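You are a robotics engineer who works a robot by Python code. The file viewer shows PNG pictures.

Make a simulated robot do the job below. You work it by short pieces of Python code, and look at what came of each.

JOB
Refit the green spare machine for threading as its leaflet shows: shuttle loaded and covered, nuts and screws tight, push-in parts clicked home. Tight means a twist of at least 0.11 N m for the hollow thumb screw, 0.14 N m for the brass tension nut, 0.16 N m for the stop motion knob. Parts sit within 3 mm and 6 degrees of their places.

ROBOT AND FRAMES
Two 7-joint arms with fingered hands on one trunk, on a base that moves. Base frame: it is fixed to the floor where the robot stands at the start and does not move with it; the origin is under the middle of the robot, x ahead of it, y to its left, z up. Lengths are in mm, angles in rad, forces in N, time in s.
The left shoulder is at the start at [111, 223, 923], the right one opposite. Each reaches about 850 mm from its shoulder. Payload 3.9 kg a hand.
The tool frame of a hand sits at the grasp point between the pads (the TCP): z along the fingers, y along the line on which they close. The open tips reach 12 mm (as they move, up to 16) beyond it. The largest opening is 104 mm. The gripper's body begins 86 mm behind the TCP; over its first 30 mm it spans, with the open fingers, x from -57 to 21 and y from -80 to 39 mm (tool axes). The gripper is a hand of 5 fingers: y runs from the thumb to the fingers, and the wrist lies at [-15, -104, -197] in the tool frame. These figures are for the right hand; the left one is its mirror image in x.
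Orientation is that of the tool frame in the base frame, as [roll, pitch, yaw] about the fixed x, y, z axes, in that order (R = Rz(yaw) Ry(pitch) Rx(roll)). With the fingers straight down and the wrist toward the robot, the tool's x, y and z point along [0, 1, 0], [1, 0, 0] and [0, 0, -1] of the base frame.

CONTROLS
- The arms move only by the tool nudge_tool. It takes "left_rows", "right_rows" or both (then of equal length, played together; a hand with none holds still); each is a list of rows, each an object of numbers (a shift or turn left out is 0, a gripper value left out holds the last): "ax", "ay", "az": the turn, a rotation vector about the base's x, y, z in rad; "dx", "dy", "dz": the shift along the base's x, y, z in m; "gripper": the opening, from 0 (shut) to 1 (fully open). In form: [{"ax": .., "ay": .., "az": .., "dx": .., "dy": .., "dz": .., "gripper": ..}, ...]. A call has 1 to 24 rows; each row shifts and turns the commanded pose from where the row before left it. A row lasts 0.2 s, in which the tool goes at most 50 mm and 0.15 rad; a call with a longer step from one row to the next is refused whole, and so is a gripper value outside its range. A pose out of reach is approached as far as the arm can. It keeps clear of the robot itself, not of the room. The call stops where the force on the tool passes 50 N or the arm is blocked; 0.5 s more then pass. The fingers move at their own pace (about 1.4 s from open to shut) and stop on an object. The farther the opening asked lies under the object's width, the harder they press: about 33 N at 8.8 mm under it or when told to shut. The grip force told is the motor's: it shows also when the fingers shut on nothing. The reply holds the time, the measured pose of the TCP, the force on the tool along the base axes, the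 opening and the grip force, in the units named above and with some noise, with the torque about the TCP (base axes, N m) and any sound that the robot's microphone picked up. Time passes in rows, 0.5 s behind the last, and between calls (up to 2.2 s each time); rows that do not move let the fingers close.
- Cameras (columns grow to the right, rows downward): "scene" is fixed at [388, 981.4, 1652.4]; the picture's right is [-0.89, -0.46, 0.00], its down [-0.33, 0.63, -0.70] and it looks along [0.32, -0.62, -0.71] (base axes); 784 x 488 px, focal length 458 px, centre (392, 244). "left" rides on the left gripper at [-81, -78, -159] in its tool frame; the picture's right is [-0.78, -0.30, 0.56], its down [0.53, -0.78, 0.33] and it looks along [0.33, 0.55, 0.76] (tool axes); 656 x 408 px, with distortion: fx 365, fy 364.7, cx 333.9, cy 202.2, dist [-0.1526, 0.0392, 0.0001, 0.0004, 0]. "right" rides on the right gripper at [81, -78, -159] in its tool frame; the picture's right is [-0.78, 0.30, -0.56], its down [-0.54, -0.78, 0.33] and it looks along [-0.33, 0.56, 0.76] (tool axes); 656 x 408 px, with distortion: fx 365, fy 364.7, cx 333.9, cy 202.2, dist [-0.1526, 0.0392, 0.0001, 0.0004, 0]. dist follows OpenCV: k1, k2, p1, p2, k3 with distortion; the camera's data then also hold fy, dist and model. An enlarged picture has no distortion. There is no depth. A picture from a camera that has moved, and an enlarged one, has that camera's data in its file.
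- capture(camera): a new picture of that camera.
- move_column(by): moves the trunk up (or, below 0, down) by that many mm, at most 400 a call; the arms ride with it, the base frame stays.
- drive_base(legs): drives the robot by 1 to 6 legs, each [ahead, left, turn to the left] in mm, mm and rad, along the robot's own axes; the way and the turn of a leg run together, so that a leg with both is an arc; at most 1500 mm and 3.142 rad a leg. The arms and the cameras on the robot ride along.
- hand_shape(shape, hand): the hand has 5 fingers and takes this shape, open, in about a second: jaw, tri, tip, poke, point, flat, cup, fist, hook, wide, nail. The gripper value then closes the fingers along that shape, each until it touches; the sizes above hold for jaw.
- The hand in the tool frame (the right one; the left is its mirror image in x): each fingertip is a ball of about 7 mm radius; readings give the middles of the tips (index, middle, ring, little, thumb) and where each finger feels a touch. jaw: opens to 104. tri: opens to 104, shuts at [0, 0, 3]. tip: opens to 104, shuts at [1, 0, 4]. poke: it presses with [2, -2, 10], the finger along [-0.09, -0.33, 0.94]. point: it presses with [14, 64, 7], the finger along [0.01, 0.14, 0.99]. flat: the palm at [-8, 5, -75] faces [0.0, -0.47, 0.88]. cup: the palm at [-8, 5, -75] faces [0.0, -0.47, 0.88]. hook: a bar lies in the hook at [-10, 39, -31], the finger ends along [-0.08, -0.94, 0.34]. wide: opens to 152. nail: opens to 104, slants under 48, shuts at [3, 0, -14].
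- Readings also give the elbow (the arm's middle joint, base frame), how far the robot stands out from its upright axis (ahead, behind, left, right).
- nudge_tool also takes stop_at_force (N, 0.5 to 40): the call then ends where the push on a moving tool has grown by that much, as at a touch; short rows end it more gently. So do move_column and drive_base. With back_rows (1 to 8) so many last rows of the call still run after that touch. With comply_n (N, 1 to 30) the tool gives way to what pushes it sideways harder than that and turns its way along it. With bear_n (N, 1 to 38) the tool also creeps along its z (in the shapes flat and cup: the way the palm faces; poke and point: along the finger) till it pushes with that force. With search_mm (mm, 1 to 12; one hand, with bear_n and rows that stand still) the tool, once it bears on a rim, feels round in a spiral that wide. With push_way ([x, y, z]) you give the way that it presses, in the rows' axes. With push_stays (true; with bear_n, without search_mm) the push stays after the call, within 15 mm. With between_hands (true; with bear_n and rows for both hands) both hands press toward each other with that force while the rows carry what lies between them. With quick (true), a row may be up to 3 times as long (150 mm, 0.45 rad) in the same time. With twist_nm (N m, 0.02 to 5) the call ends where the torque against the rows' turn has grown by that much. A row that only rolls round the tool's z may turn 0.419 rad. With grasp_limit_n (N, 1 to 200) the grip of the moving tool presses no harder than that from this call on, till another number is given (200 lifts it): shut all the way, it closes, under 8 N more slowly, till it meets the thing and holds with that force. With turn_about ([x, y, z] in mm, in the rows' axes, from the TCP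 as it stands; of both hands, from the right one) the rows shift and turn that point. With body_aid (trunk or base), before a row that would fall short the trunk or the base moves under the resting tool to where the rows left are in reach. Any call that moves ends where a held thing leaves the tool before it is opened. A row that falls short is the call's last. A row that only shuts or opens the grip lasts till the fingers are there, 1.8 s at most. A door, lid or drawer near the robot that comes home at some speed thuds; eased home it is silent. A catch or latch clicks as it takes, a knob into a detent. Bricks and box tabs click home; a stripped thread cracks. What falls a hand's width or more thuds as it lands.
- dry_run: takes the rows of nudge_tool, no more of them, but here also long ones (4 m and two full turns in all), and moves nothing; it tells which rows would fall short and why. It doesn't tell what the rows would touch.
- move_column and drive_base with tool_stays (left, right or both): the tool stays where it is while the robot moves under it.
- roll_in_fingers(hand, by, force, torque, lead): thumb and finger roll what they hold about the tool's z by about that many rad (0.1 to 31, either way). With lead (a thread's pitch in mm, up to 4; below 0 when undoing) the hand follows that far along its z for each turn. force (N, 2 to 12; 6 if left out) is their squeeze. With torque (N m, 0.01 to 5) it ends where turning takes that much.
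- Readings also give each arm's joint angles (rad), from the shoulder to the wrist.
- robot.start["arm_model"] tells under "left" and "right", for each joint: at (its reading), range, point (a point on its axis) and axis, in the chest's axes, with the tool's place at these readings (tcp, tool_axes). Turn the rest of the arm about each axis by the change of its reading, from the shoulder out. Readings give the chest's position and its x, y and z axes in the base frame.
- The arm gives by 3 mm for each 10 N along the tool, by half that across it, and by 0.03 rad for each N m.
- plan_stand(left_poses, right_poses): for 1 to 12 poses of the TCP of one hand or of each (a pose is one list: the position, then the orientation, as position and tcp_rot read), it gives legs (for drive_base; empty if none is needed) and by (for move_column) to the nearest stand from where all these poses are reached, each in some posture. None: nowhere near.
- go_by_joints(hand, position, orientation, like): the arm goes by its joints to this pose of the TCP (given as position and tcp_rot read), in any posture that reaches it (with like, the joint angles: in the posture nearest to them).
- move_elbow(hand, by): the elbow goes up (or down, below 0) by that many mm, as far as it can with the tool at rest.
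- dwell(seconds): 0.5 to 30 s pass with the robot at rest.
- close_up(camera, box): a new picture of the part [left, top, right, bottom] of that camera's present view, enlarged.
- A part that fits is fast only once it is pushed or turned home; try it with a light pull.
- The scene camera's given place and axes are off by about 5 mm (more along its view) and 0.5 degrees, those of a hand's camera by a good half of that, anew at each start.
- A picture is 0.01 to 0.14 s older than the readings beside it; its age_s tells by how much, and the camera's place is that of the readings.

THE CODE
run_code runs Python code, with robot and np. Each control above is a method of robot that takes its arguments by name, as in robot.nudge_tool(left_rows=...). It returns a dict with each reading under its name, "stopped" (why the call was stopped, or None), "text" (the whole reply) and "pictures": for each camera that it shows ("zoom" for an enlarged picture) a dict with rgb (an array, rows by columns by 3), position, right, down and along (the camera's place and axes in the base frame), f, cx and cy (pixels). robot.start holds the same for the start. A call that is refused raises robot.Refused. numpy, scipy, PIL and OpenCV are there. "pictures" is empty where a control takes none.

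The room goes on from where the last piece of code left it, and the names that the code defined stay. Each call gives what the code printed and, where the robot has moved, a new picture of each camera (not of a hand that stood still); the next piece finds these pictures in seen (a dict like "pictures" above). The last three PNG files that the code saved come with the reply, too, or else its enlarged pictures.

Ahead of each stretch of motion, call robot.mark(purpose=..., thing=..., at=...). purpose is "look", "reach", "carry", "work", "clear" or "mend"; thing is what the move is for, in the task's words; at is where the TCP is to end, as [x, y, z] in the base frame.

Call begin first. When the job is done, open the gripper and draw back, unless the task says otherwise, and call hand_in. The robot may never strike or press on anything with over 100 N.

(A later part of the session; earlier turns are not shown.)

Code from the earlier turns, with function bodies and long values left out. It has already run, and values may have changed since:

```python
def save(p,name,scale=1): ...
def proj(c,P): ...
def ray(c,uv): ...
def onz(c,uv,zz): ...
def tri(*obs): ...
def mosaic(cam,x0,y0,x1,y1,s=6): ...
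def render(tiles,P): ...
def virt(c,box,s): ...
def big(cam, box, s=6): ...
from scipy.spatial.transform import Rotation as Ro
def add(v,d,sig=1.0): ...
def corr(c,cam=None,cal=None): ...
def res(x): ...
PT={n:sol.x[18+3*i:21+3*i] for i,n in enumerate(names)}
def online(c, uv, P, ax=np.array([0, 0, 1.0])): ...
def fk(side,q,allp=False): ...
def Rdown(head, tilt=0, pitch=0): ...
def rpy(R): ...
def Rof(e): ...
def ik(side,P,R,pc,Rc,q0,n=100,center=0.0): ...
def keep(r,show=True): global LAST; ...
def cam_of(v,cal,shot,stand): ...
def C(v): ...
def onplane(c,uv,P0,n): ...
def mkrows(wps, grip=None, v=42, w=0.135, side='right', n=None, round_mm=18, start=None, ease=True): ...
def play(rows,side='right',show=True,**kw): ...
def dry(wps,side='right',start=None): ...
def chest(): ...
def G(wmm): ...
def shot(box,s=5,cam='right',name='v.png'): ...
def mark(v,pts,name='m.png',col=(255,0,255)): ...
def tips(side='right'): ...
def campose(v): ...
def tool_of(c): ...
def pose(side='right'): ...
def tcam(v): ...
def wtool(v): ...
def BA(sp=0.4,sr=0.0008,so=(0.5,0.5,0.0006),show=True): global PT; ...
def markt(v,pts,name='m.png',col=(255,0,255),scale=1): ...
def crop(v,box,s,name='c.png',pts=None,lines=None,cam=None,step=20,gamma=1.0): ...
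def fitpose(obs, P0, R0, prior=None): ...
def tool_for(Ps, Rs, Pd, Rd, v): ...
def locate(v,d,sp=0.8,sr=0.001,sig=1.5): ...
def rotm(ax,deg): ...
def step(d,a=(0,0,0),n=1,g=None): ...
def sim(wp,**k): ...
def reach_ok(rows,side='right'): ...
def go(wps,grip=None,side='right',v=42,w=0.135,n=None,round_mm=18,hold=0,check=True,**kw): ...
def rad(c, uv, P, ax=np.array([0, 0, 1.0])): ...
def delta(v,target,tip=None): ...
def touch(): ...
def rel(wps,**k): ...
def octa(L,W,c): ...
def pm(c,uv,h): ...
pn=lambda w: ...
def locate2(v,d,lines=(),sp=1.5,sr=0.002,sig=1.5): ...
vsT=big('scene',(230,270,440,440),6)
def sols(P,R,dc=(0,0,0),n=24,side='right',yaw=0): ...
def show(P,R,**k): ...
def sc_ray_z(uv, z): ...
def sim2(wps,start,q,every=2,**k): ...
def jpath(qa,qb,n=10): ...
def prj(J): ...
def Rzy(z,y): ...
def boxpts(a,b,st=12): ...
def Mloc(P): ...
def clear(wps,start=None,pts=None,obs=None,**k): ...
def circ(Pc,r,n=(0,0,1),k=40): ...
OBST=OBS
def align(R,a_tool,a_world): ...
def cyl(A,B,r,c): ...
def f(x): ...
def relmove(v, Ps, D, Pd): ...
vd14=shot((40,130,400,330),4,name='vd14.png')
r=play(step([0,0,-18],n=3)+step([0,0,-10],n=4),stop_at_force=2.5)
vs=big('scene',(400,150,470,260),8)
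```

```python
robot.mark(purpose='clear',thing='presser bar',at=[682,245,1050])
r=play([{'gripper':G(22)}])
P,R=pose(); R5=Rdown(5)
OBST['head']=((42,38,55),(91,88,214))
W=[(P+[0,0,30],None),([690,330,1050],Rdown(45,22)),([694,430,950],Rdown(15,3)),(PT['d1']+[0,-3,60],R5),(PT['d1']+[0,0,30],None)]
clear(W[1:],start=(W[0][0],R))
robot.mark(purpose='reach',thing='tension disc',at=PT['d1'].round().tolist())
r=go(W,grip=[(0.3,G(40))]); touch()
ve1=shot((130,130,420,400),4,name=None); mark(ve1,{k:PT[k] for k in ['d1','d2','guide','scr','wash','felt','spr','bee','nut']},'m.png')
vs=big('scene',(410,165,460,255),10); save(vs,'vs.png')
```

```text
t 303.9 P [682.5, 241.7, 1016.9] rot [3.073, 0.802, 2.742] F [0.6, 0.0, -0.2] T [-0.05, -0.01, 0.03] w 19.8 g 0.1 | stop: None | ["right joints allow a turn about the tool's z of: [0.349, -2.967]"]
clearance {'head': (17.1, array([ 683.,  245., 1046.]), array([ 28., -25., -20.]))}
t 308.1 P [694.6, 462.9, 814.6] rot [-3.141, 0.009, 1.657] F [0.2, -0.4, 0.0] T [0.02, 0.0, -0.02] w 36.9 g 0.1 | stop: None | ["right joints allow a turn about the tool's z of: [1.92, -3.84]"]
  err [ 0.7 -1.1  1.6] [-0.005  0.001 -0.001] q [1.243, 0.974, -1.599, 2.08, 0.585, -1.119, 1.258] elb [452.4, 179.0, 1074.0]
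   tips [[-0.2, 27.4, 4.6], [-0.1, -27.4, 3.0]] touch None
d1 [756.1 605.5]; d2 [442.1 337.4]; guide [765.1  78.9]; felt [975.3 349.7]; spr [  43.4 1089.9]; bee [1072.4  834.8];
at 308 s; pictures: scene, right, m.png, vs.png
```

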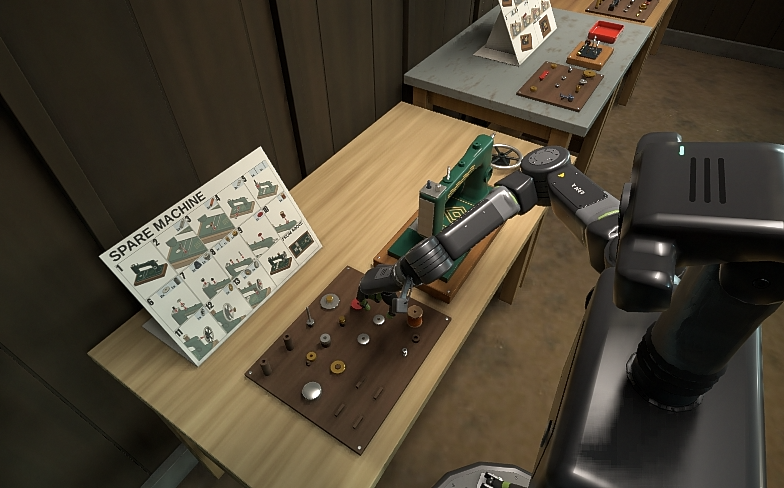

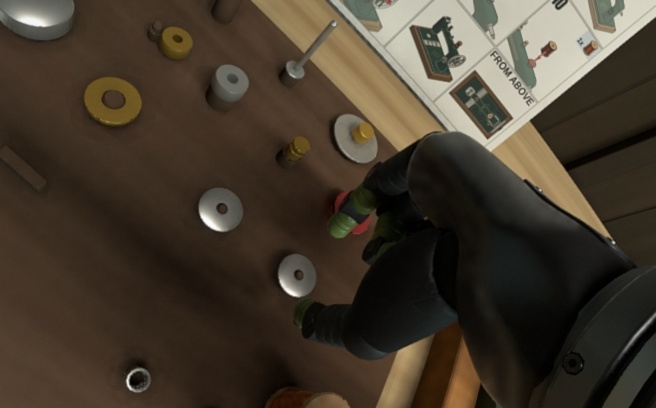

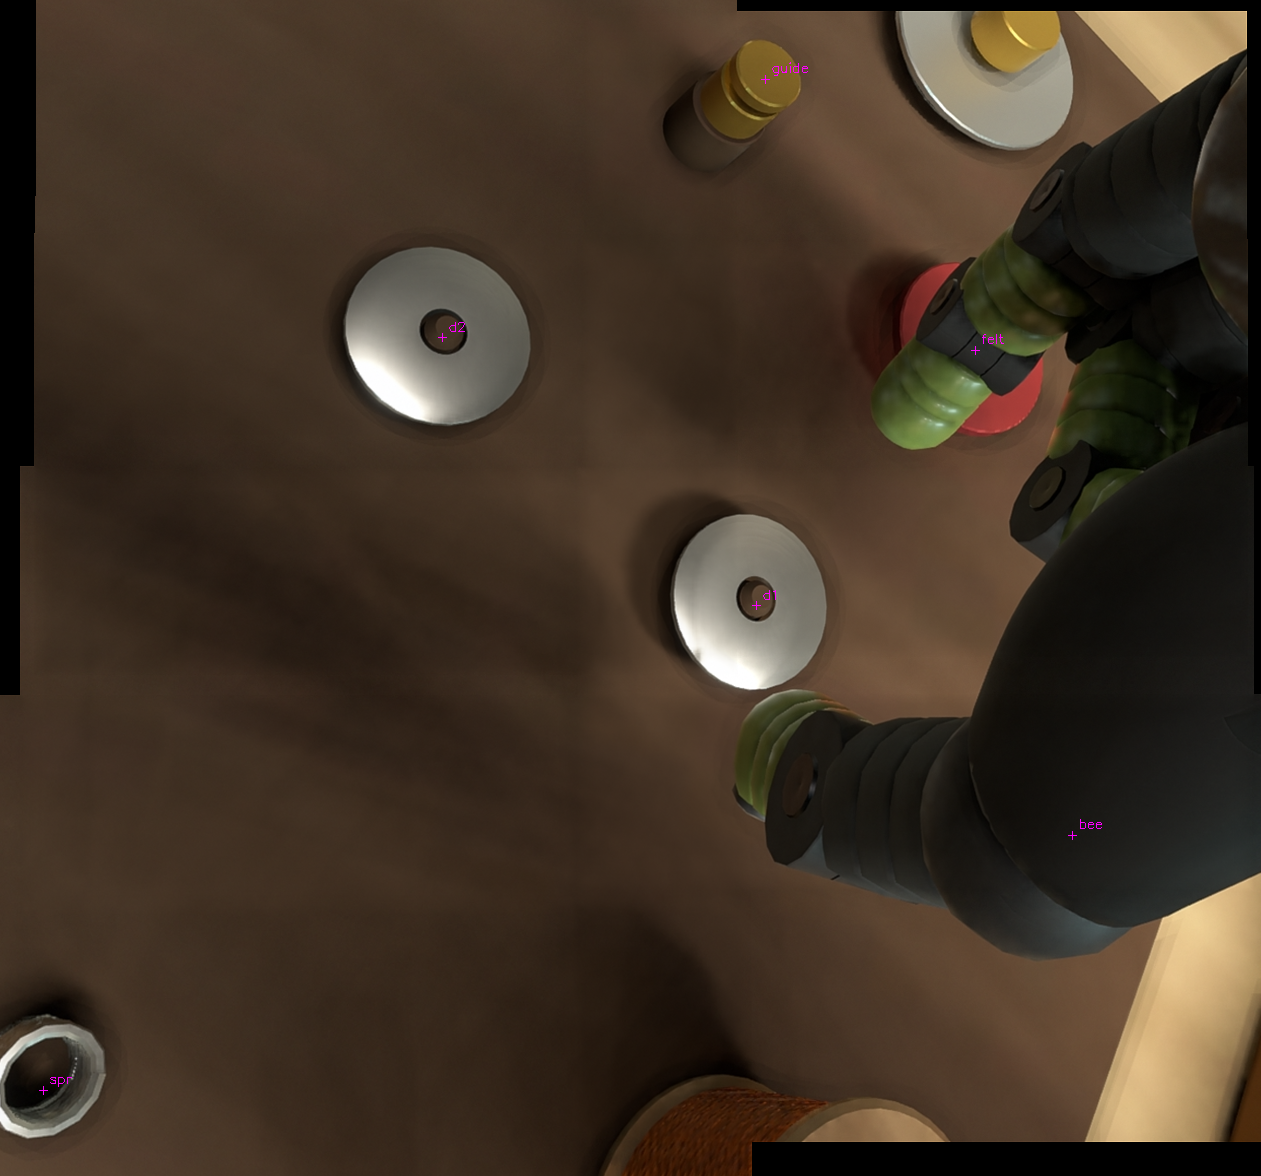

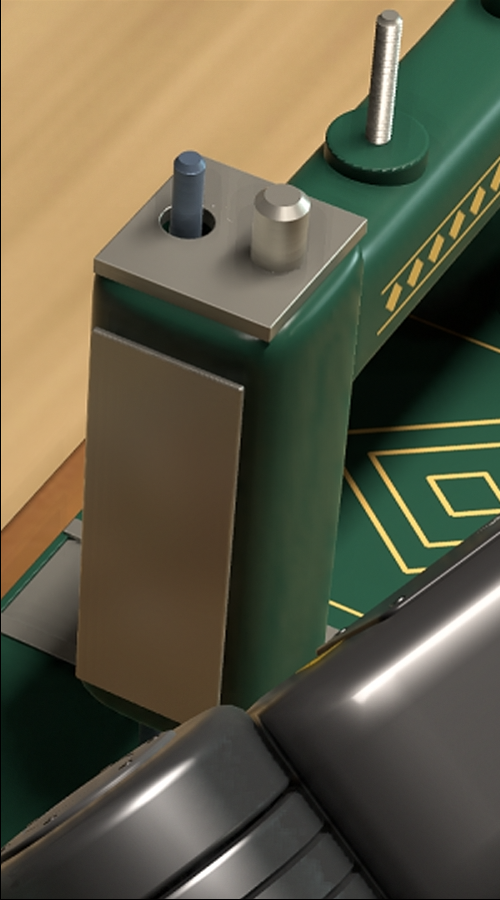

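```python
locate2(ve1,{'d1':(756,598),'d2':(443,331),'guide':(768,75),'spr':(50,1078)})
c=C(ve1); cs=C(vsT)
print(tri((c,(756,598)),(cs,(893,294))),tri((c,(443,331)),(cs,(800,410))),tri((c,(50,1078)),(cs,(1048,480))))
Dh=onz(c,(756,598),781.9)
crop(ve1,(650,490,850,710),4.5,'c1.png',lines=[circ(Dh,3.4),circ(Dh-[0,0,1.5],13),circ(Dh-[0,0,3],13)],gamma=0.7)
vz=big('scene',(355,310,390,350),24); cz=C(vz); 
crop(vz,(0,0,840,960),1,'c2.png',step=80,lines=[circ(PT['d2'],3.4),circ(PT['d2']-[0,0,1.5],13),circ(PT['d2']-[0,0,3],13)],gamma=0.7)
```

```text
shot [-0.1305  0.6498 -0.8182 -0.0008  0.0002 -0.0002] res px [ 1.2  0.8  1.6  0.4 -1.9 -0.6 -0.8 -0.4]
(array([693.7, 465.4, 782.5]), array([0., 0.])) (array([699.8, 524.8, 781.4]), array([0., 0.])) (array([604.6, 513. , 788.4]), array([0., 0.]))
at 308 s; pictures: c1.png, c2.png
```

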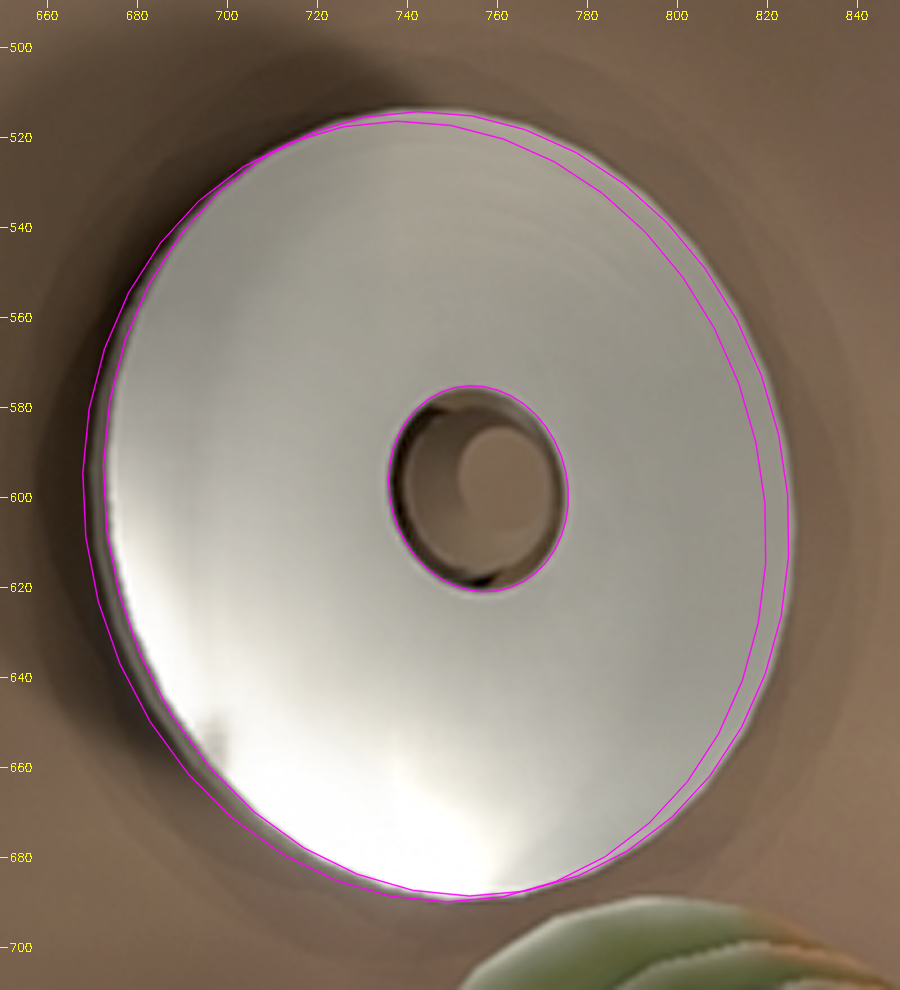

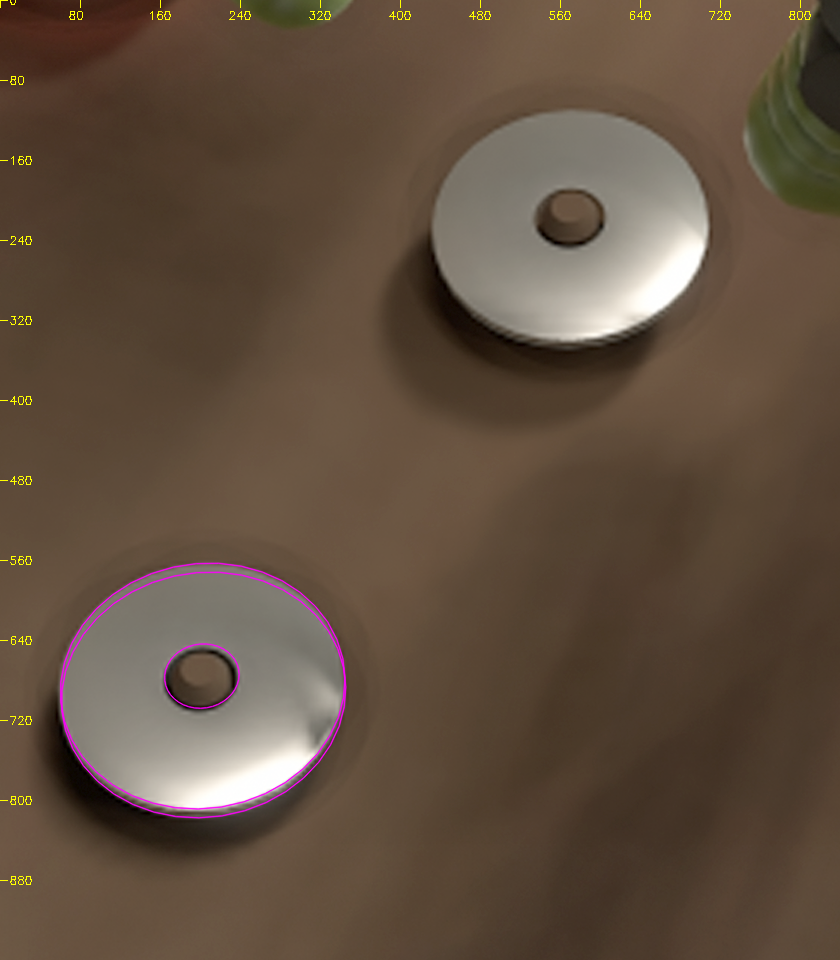

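```python
TIP=np.array([0.5,-0.3,3.5])
def reach_to(v,target,Rnew,tip=None):
    # shift and turn that put the pinch point at target with the tool turned to Rnew (true frame)
    Pw,Rw=wtool(v); tp=TIP if tip is None else tip
    return np.array(target,float)-Rnew@tp-Pw, Ro.from_matrix(Rnew@Rw.T).as_rotvec()
def descend(d,a,g=None):
    return step([d[0],d[1],d[2]*0.5],a,n=1,g=g)+step([0,0,d[2]*0.35],n=1)+step([0,0,d[2]*0.15],n=1)
Rl=Rdown(5,0,1.9)
d,a=reach_to(ve1,[Dh[0],Dh[1],780.3],Rl); print(d,a)
r=play(descend(d,a)+[{}]+[{'gripper':0.0}]+[{}]*2,grasp_limit_n=5); touch()
ve2=shot((230,170,400,340),5,name='ve2.png')
vz=big('scene',(355,295,400,340),18); save(vz,'vz.png')
```

```text
[  0.44391121   1.24183692 -30.02234056] [ 0.00804453 -0.03407259  0.0013582 ]
t 311.2 P [696.6, 465.2, 782.4] rot [3.109, 0.003, 1.657] F [-2.0, 0.0, 1.9] T [0.02, 0.06, 0.02] w 23.0 g 4.7 | stop: None | ["right joints allow a turn about the tool's z of: [1.92, -0.698]"]
   tips [[0.6, 17.0, 3.6], [0.1, -19.4, 2.1]] touch [[-0.6, 11.7, 2.8], None, None, None, [1.4, -14.0, 4.7]]
at 311 s; pictures: scene, right, ve2.png, vz.png
```

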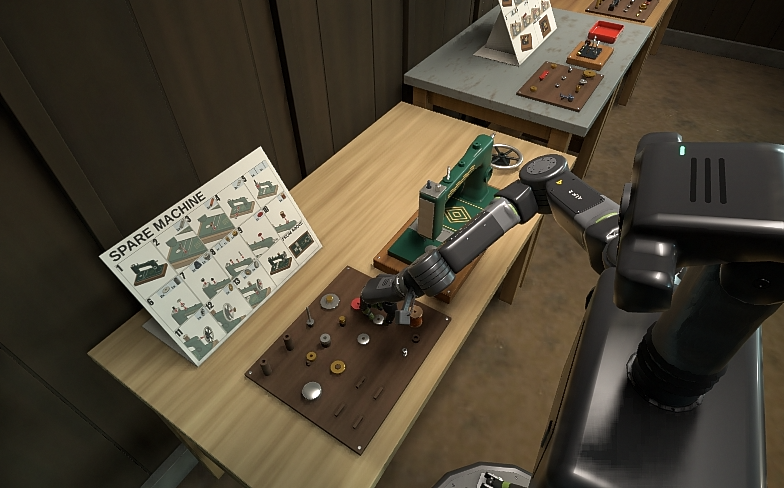

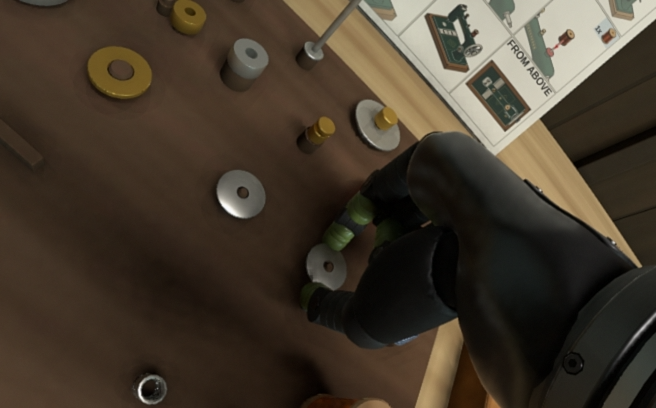

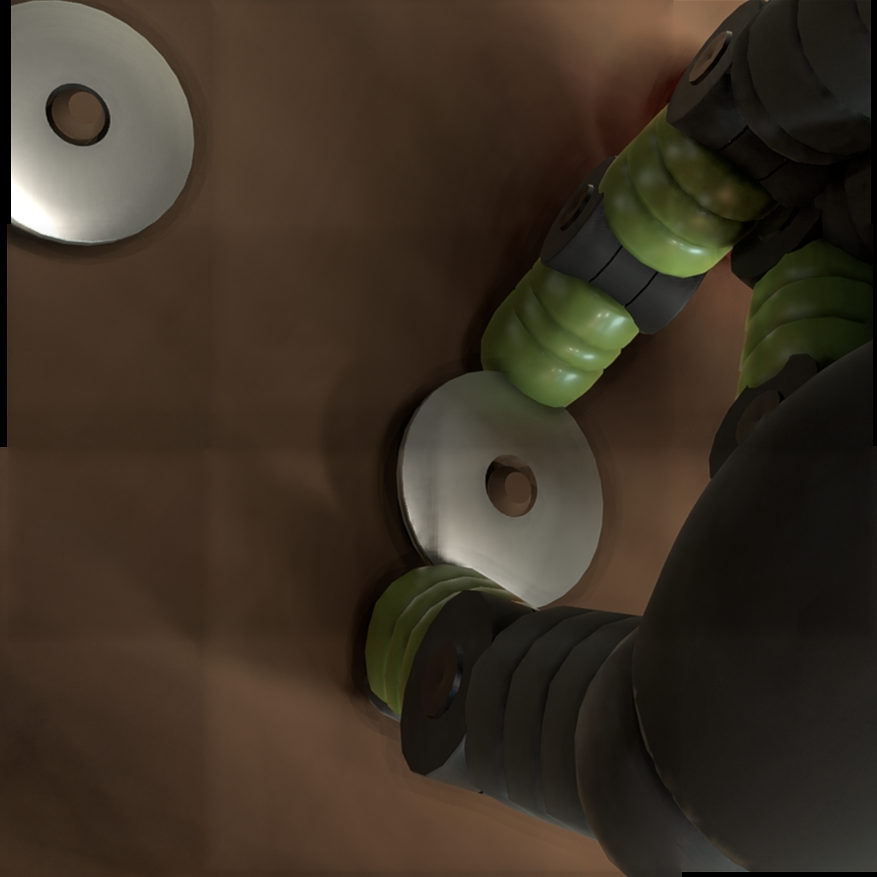

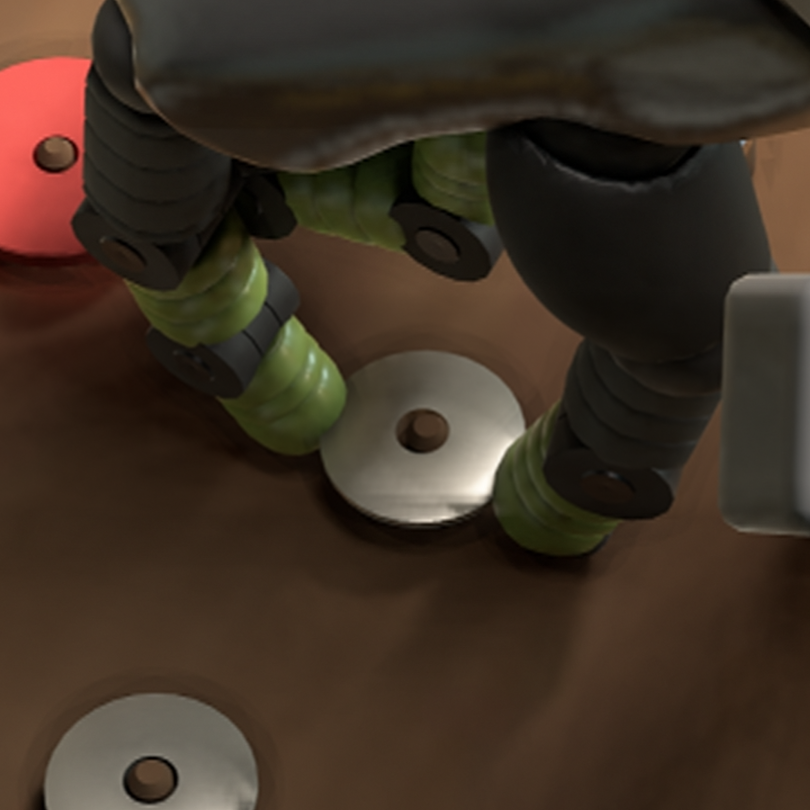

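```python
robot.mark(purpose='carry',thing='tension disc',at=[666,171,995])
r=play(step([-0.6,0,1.5],n=1)+step([0,0,6],n=1)+step([0,0,18],n=1)); touch()
ve3=shot((230,170,400,340),5,name='ve3.png')
vz=big('scene',(355,285,400,330),18); save(vz,'vz.png')
```

```text
t 312.2 P [695.4, 464.8, 807.8] rot [3.107, 0.003, 1.658] F [0.3, -0.4, -0.3] T [0.03, 0.02, 0.0] w 23.0 g 4.5 | stop: None | ["right joints allow a turn about the tool's z of: [1.92, -0.698]"]
   tips [[1.2, 18.2, 3.7], [-0.5, -17.8, 2.8]] touch [[-0.5, 12.1, 2.7], None, None, None, [-0.6, -12.1, 2.9]]
at 312 s; pictures: scene, right, ve3.png, vz.png
```

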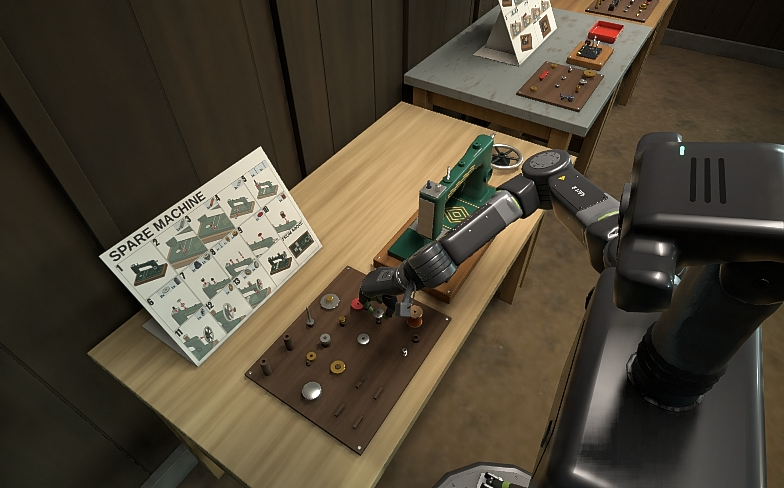

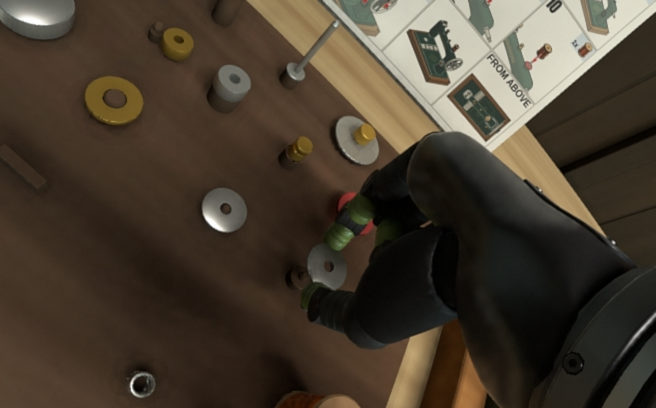

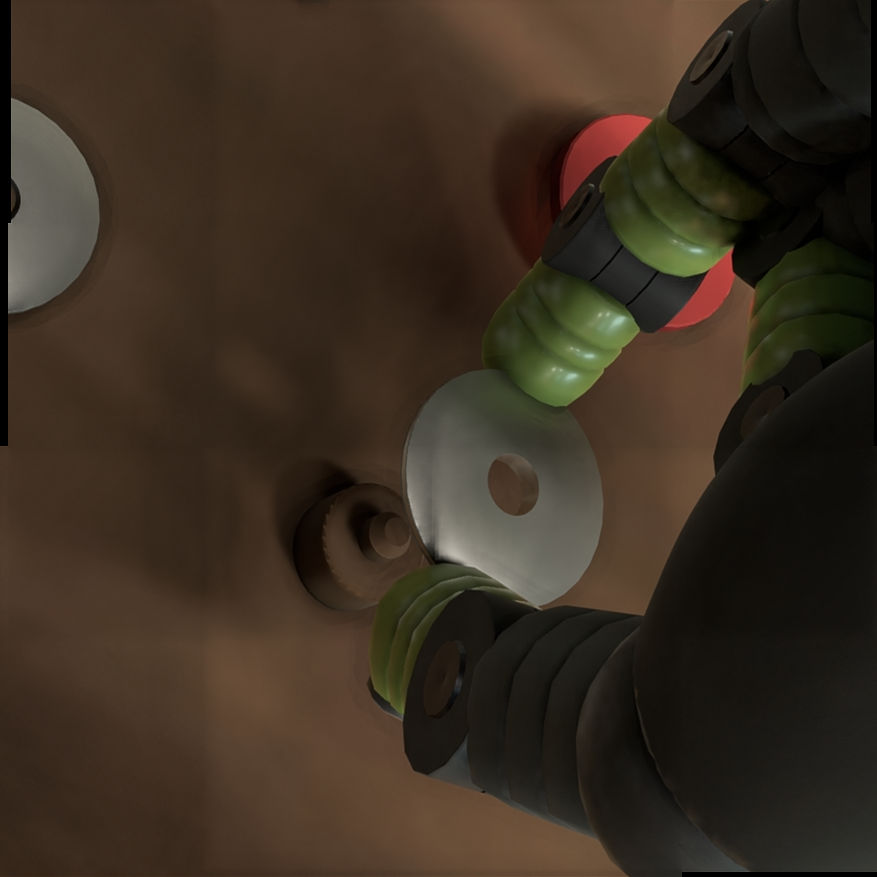

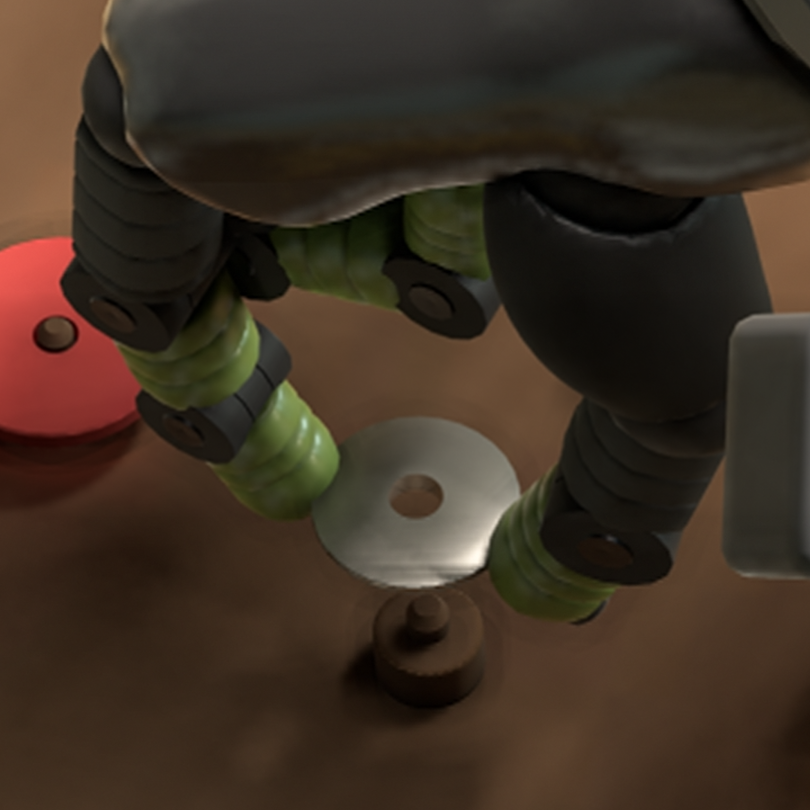

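```python
hole_t=onplane(tcam(ve3),(513,485),np.array([0,0,1.6]),np.array([0,0,1.])); print(hole_t)
Hs=PT['stud']+[0,0,10]-Rl@hole_t
W=[([694,450,880],None),([688,390,1000],None),([676,310,1060],None),([668,205,1058],None),(Hs,Rl)]
clear(W)
r=go(W); touch()
ve4=shot((200,130,420,400),4,name='ve4.png')
vz=big('scene',(425,145,475,195),16); save(vz,'vz.png')
```

```text
[0.03706615 0.54574834 1.6       ]
clearance {'head': (36.2, array([ 666.,  171., 1032.]), array([ 28., -10., -20.])), 'stud': (28.6, array([ 666.,  171., 1032.]), array([ -3.,   4., -18.]))}
t 316.0 P [665.3, 172.3, 1032.2] rot [3.107, 0.002, 1.658] F [-0.3, 0.3, -1.0] T [0.01, 0.01, 0.03] w 22.2 g 4.7 | stop: None | ["right joints allow a turn about the tool's z of: [2.967, -2.618]"]
  err [-1.8  1.1  0.6] [-0.001 -0.002 -0.001] q [1.536, 1.641, -1.244, 1.829, 1.56, -1.119, 0.115] elb [265.1, 108.2, 1157.4]
   tips [[1.2, 18.2, 3.7], [-0.5, -17.8, 2.8]] touch [[0.0, 12.9, 2.5], None, None, None, [-0.4, -12.0, 3.2]]
at 316 s; pictures: scene, right, ve4.png, vz.png
```

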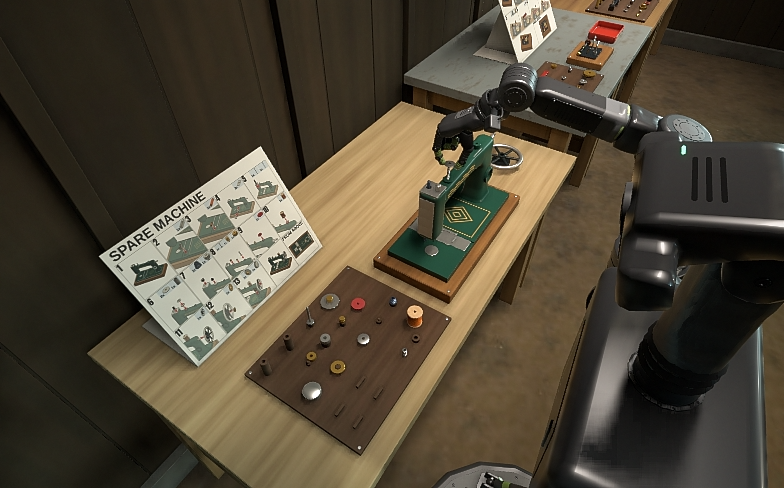

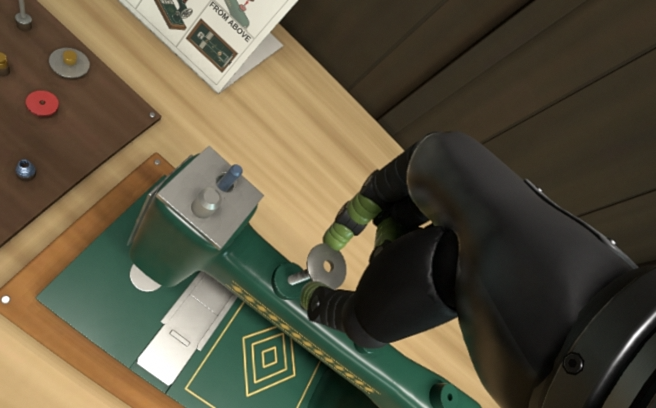

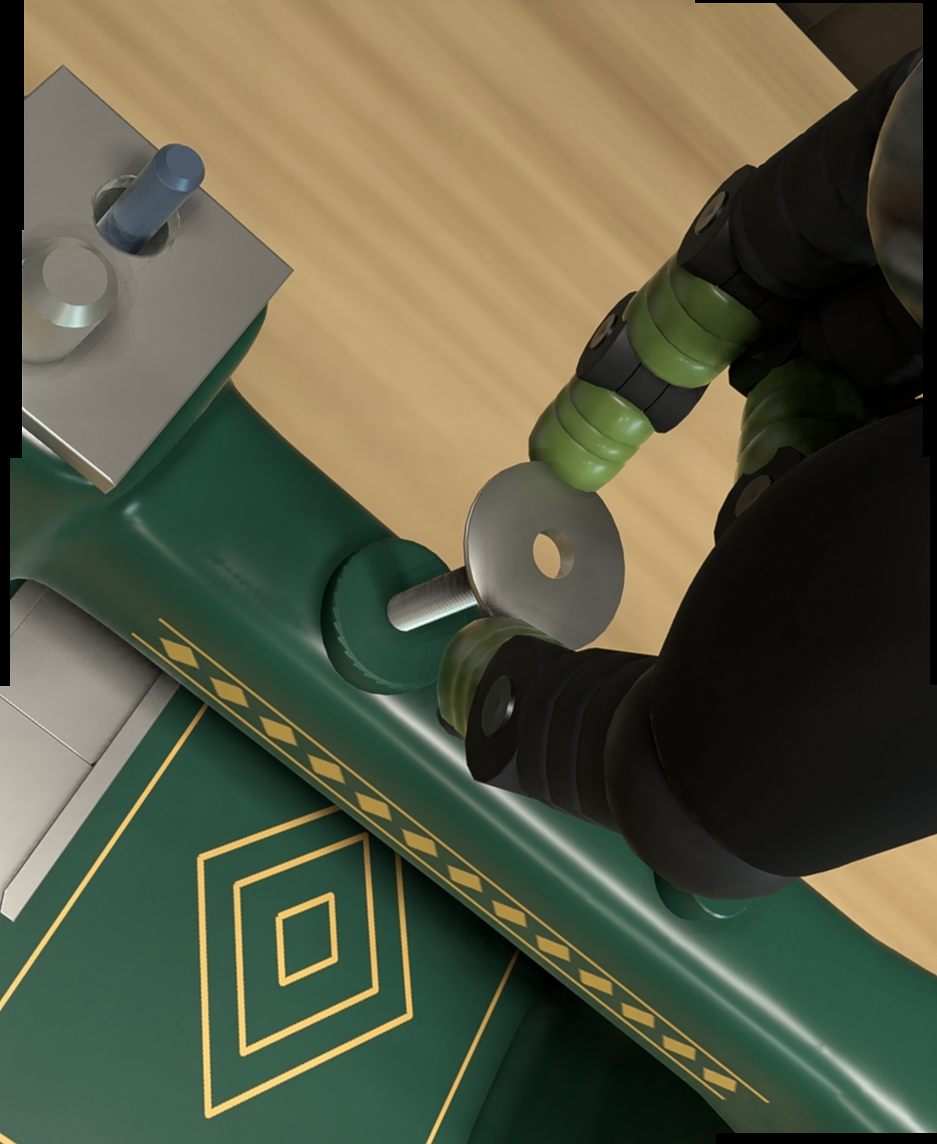

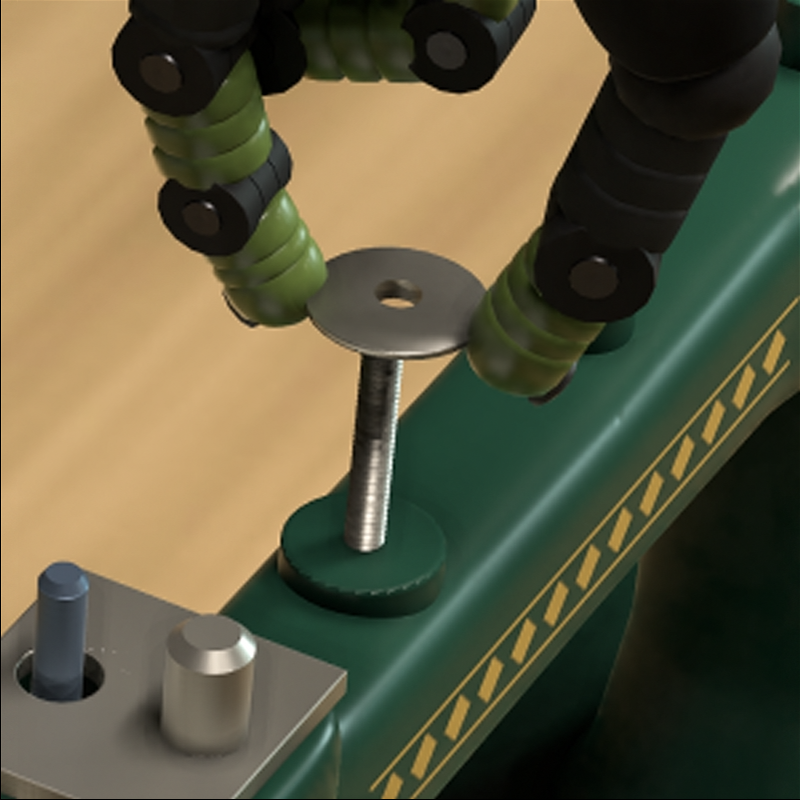

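```python
locate2(ve4,{'nh':(75,275),'hbr':(294,270),'hbl':(63,66),'hfr':(112,484),'df':(207,1115),'dl':(200,858)})
c=C(ve4); cs=C(vz)
print('hole',tri((c,(553,555)),(cs,(398,293))),'foot',tri((c,(405,613)),(cs,(365,540))),'presser',tri((c,(180,163)),(cs,(64,574))),'nh',tri((c,(75,275)),(cs,(211,632))),PT['stud'])
H,_=tri((c,(553,555)),(cs,(398,293))); F,_=tri((c,(405,613)),(cs,(365,540)))
S0=np.array([666.3,171.4,991.0])
crop(ve4,(300,440,660,720),3,'c1.png',lines=cyl(PT['stud'],S0,3,c)+[circ(H,3.4),circ(H-[0,0,1.3],13),circ(S0,12)])
crop(vz,(260,220,520,640),2.4,'c2.png',lines=cyl(PT['stud'],S0,3,cs)+[circ(H,3.4),circ(H-[0,0,1.3],13),circ(S0,12)])
```

```text
shot [-0.4815  0.9084 -0.1893  0.0026 -0.0001 -0.0021] res px [-1.8  2.   0.3 -0.7 -1.6 -0.7  2.9 -0.3  0.7 -0.1 -0.5 -0.7]
hole (array([ 664.4,  172.2, 1031.1]), array([0.2, 0.2])) foot (array([666.3, 170.8, 986.2]), array([0., 0.])) presser (array([ 683.8,  241.2, 1022.8]), array([0.4, 0.4])) nh (array([ 661.3,  243. , 1022.4]), array([0.2, 0.2])) [ 666.28659615  171.40953503 1020.86630791]
at 316 s; pictures: c1.png, c2.png
```

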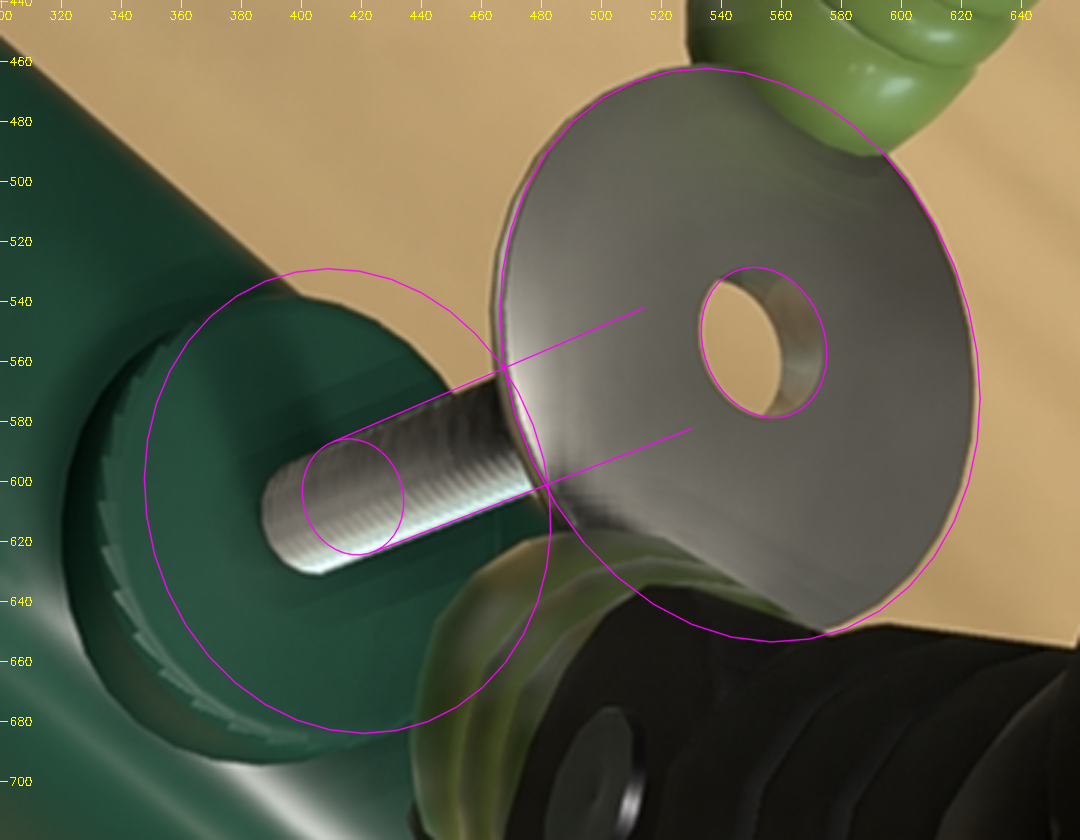

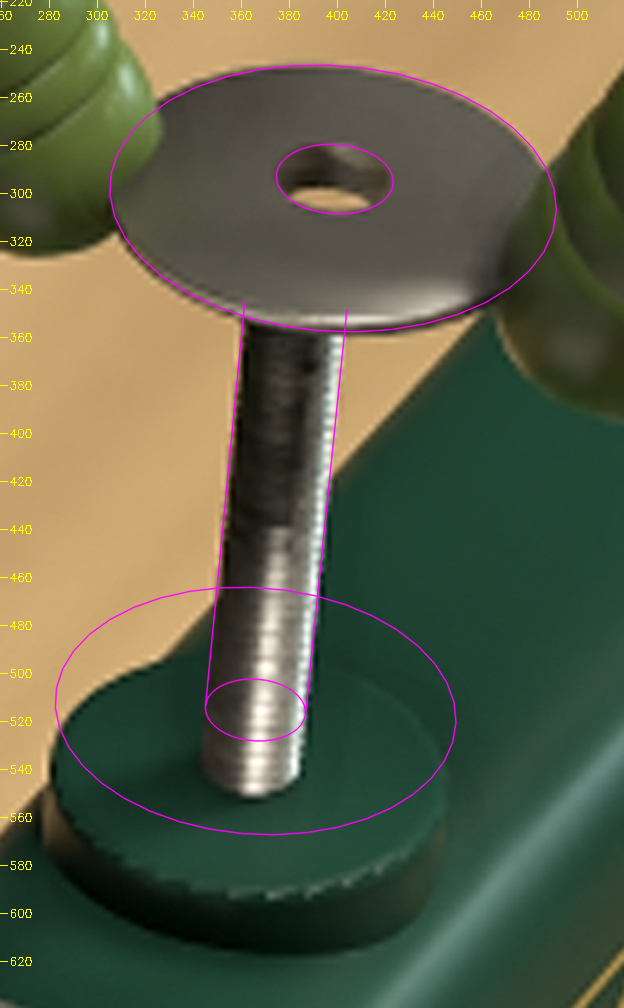

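```python
PT['pt']=np.array([683.8,241.2,1022.8]); PT['sfoot']=np.array([666.3,171.0,986.2])
r=play(step([1.9,-1.0,-3],n=2)+step([0,0,-12],n=4),stop_at_force=1.8); touch()
if not r['stopped']:
    P,R=pose(); D=rotm(R[:,1],9); print((D@R)[:,2]); pv=R@np.array([0,0,3.]); 
    r=play(step(np.array([0,0,-22])+pv-D@pv,Ro.from_matrix(D).as_rotvec(),n=4)+step([0,0,-8],n=4),stop_at_force=1.8); touch()
ve5=shot((200,130,420,400),4,name='ve5.png')
vz=big('scene',(425,145,475,195),16); save(vz,'vz.png')
```

```text
t 317.7 P [668.3, 170.8, 1019.8] rot [3.107, 0.002, 1.658] F [-1.7, -0.3, 0.1] T [-0.01, 0.02, 0.03] w 22.3 g 4.7 | stop: None | ["right joints allow a turn about the tool's z of: [1.571, -2.793]"]
   tips [[1.3, 17.0, 4.1], [-0.5, -17.8, 2.8]] touch [[0.2, 13.3, 3.3], None, None, None, [0.1, -12.8, 3.2]]
[ 0.01987002  0.15875159 -0.98711859]
t 319.8 P [667.4, 169.5, 990.0] rot [3.111, -0.159, 1.668] F [-1.1, -0.2, -0.2] T [-0.03, -0.04, -0.01] w 22.3 g 4.8 | stop: None | ["right joints allow a turn about the tool's z of: [3.316, -1.745]"]
   tips [[0.9, 15.8, 3.3], [1.4, -17.1, 2.7]] touch [[0.9, 11.8, 1.8], None, None, None, [1.1, -11.8, 3.2]]
at 320 s; pictures: scene, right, ve5.png, vz.png
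```

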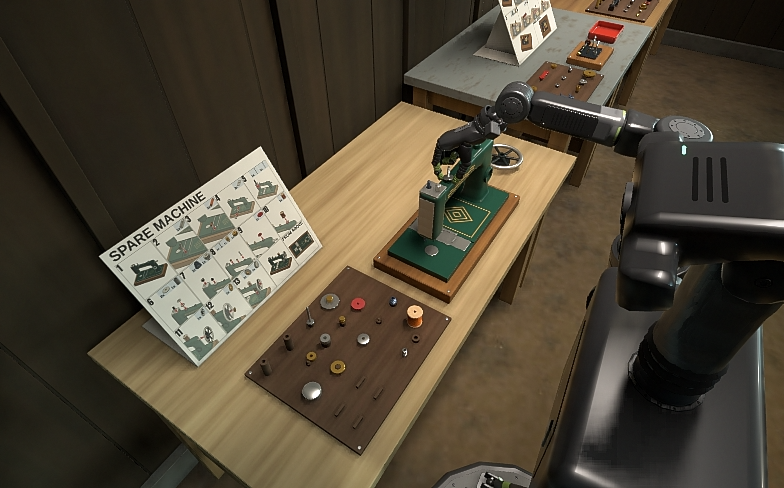

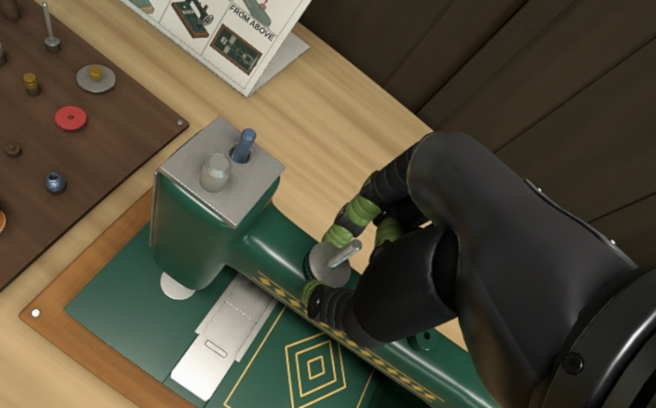

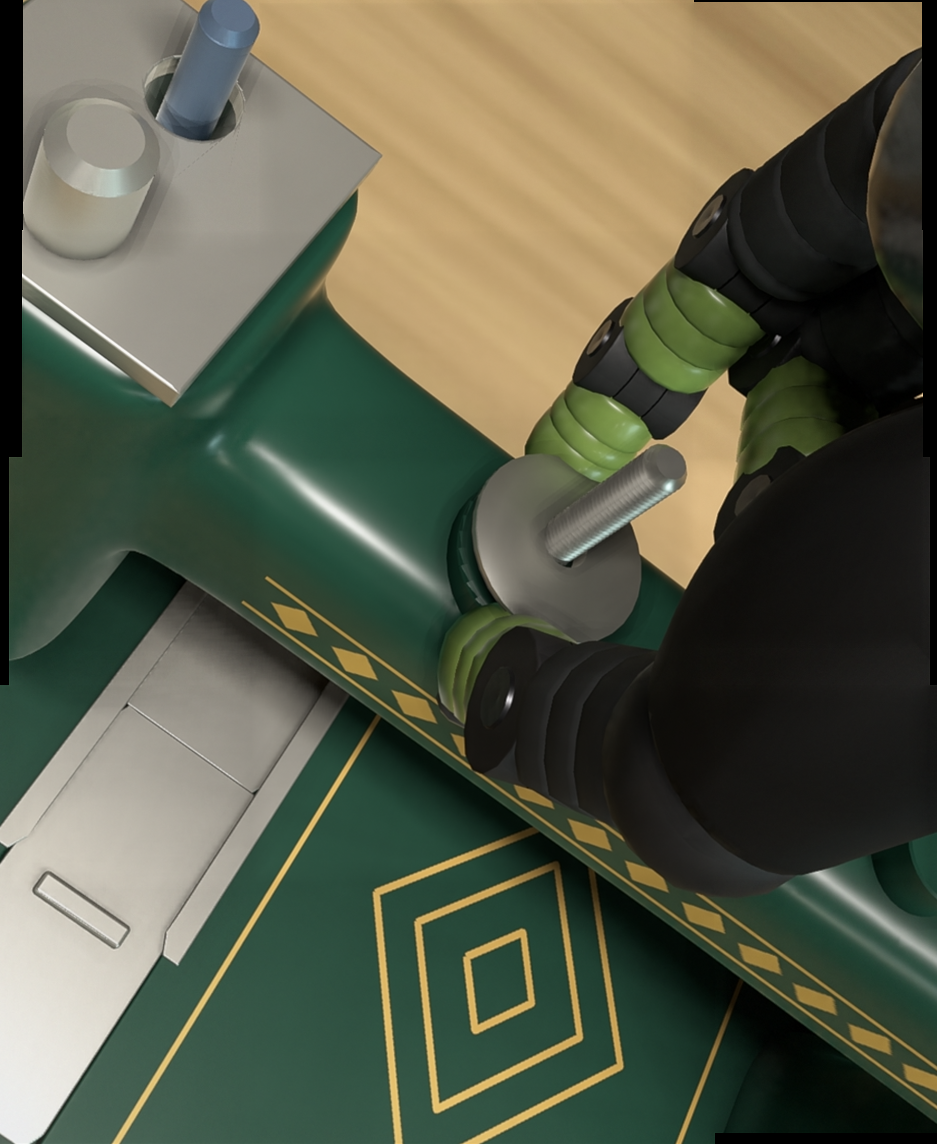

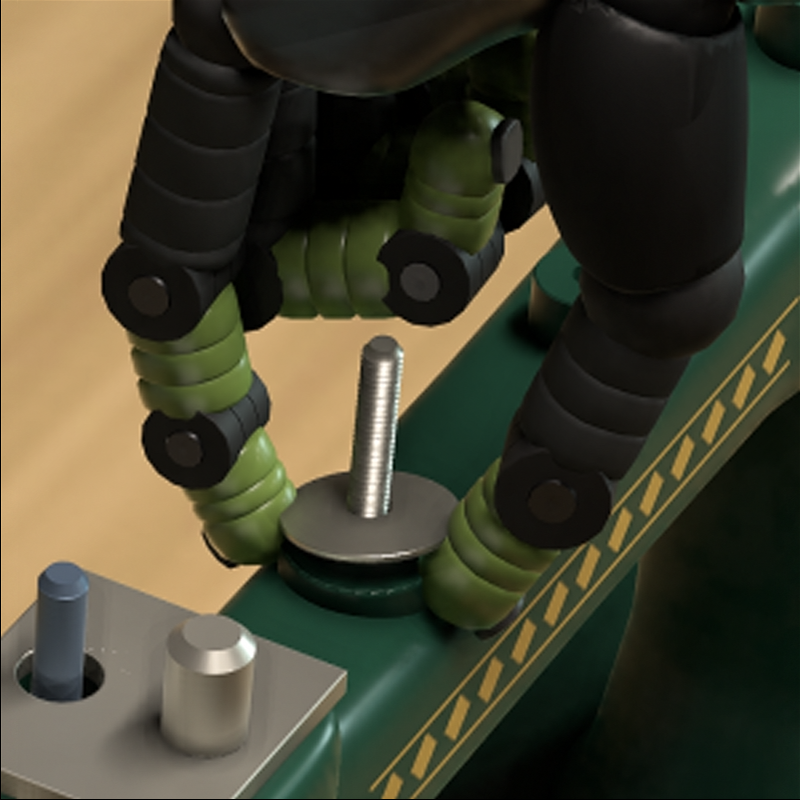

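```python
robot.mark(purpose='clear',thing='tension disc',at=[667,172,1045])
r=play([{'gripper':G(39)}])
P,R=pose()
robot.mark(purpose='reach',thing='second tension disc',at=PT['d2'].round().tolist())
W=[(P+[0,0,50],None),([670,215,1062],Rl),([680,330,1056],None),([696,470,940],None),(PT['d2']+[0,-4,62],None),(PT['d2']+[0,0,28],None)]
clear(W[1:],start=(W[0][0],R))
r=go(W); touch()
vf1=shot((160,130,420,400),4,name=None); mark(vf1,{k:PT[k] for k in ['d2','guide','scr','wash','felt','spr','bee','nut']},'m.png')
vz=big('scene',(425,145,475,195),16); save(vz,'vz.png')
```

```text
t 321.5 P [667.9, 169.6, 989.8] rot [3.111, -0.159, 1.668] F [-1.1, 0.0, 0.2] T [0.01, 0.02, -0.01] w 38.6 g 0.0 | stop: None | ["right joints allow a turn about the tool's z of: [3.316, -1.745]"]
clearance {'stud': (36.7, array([ 667.,  174., 1041.]), array([ -3.,   4., -18.]))}
t 325.5 P [700.2, 524.4, 809.2] rot [3.109, 0.002, 1.654] F [-0.3, 0.4, 0.1] T [0.02, 0.01, 0.01] w 38.4 g 0.1 | stop: None | ["right joints allow a turn about the tool's z of: [1.92, -3.84]"]
  err [-1.1 -0.3  0.1] [ 0.     0.    -0.003] q [1.164, 0.799, -1.527, 2.059, 0.489, -1.255, 1.33] elb [482.8, 216.4, 1039.9]
   tips [[0.9, 27.0, 3.4], [0.1, -27.4, 2.5]] touch None
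d2 [633.4 596. ]; guide [888.8 317.1]; scr [630.6  73. ]; wash [194.3 182.3]; felt [1067.5  553.5];
at 326 s; pictures: scene, right, m.png, vz.png
```

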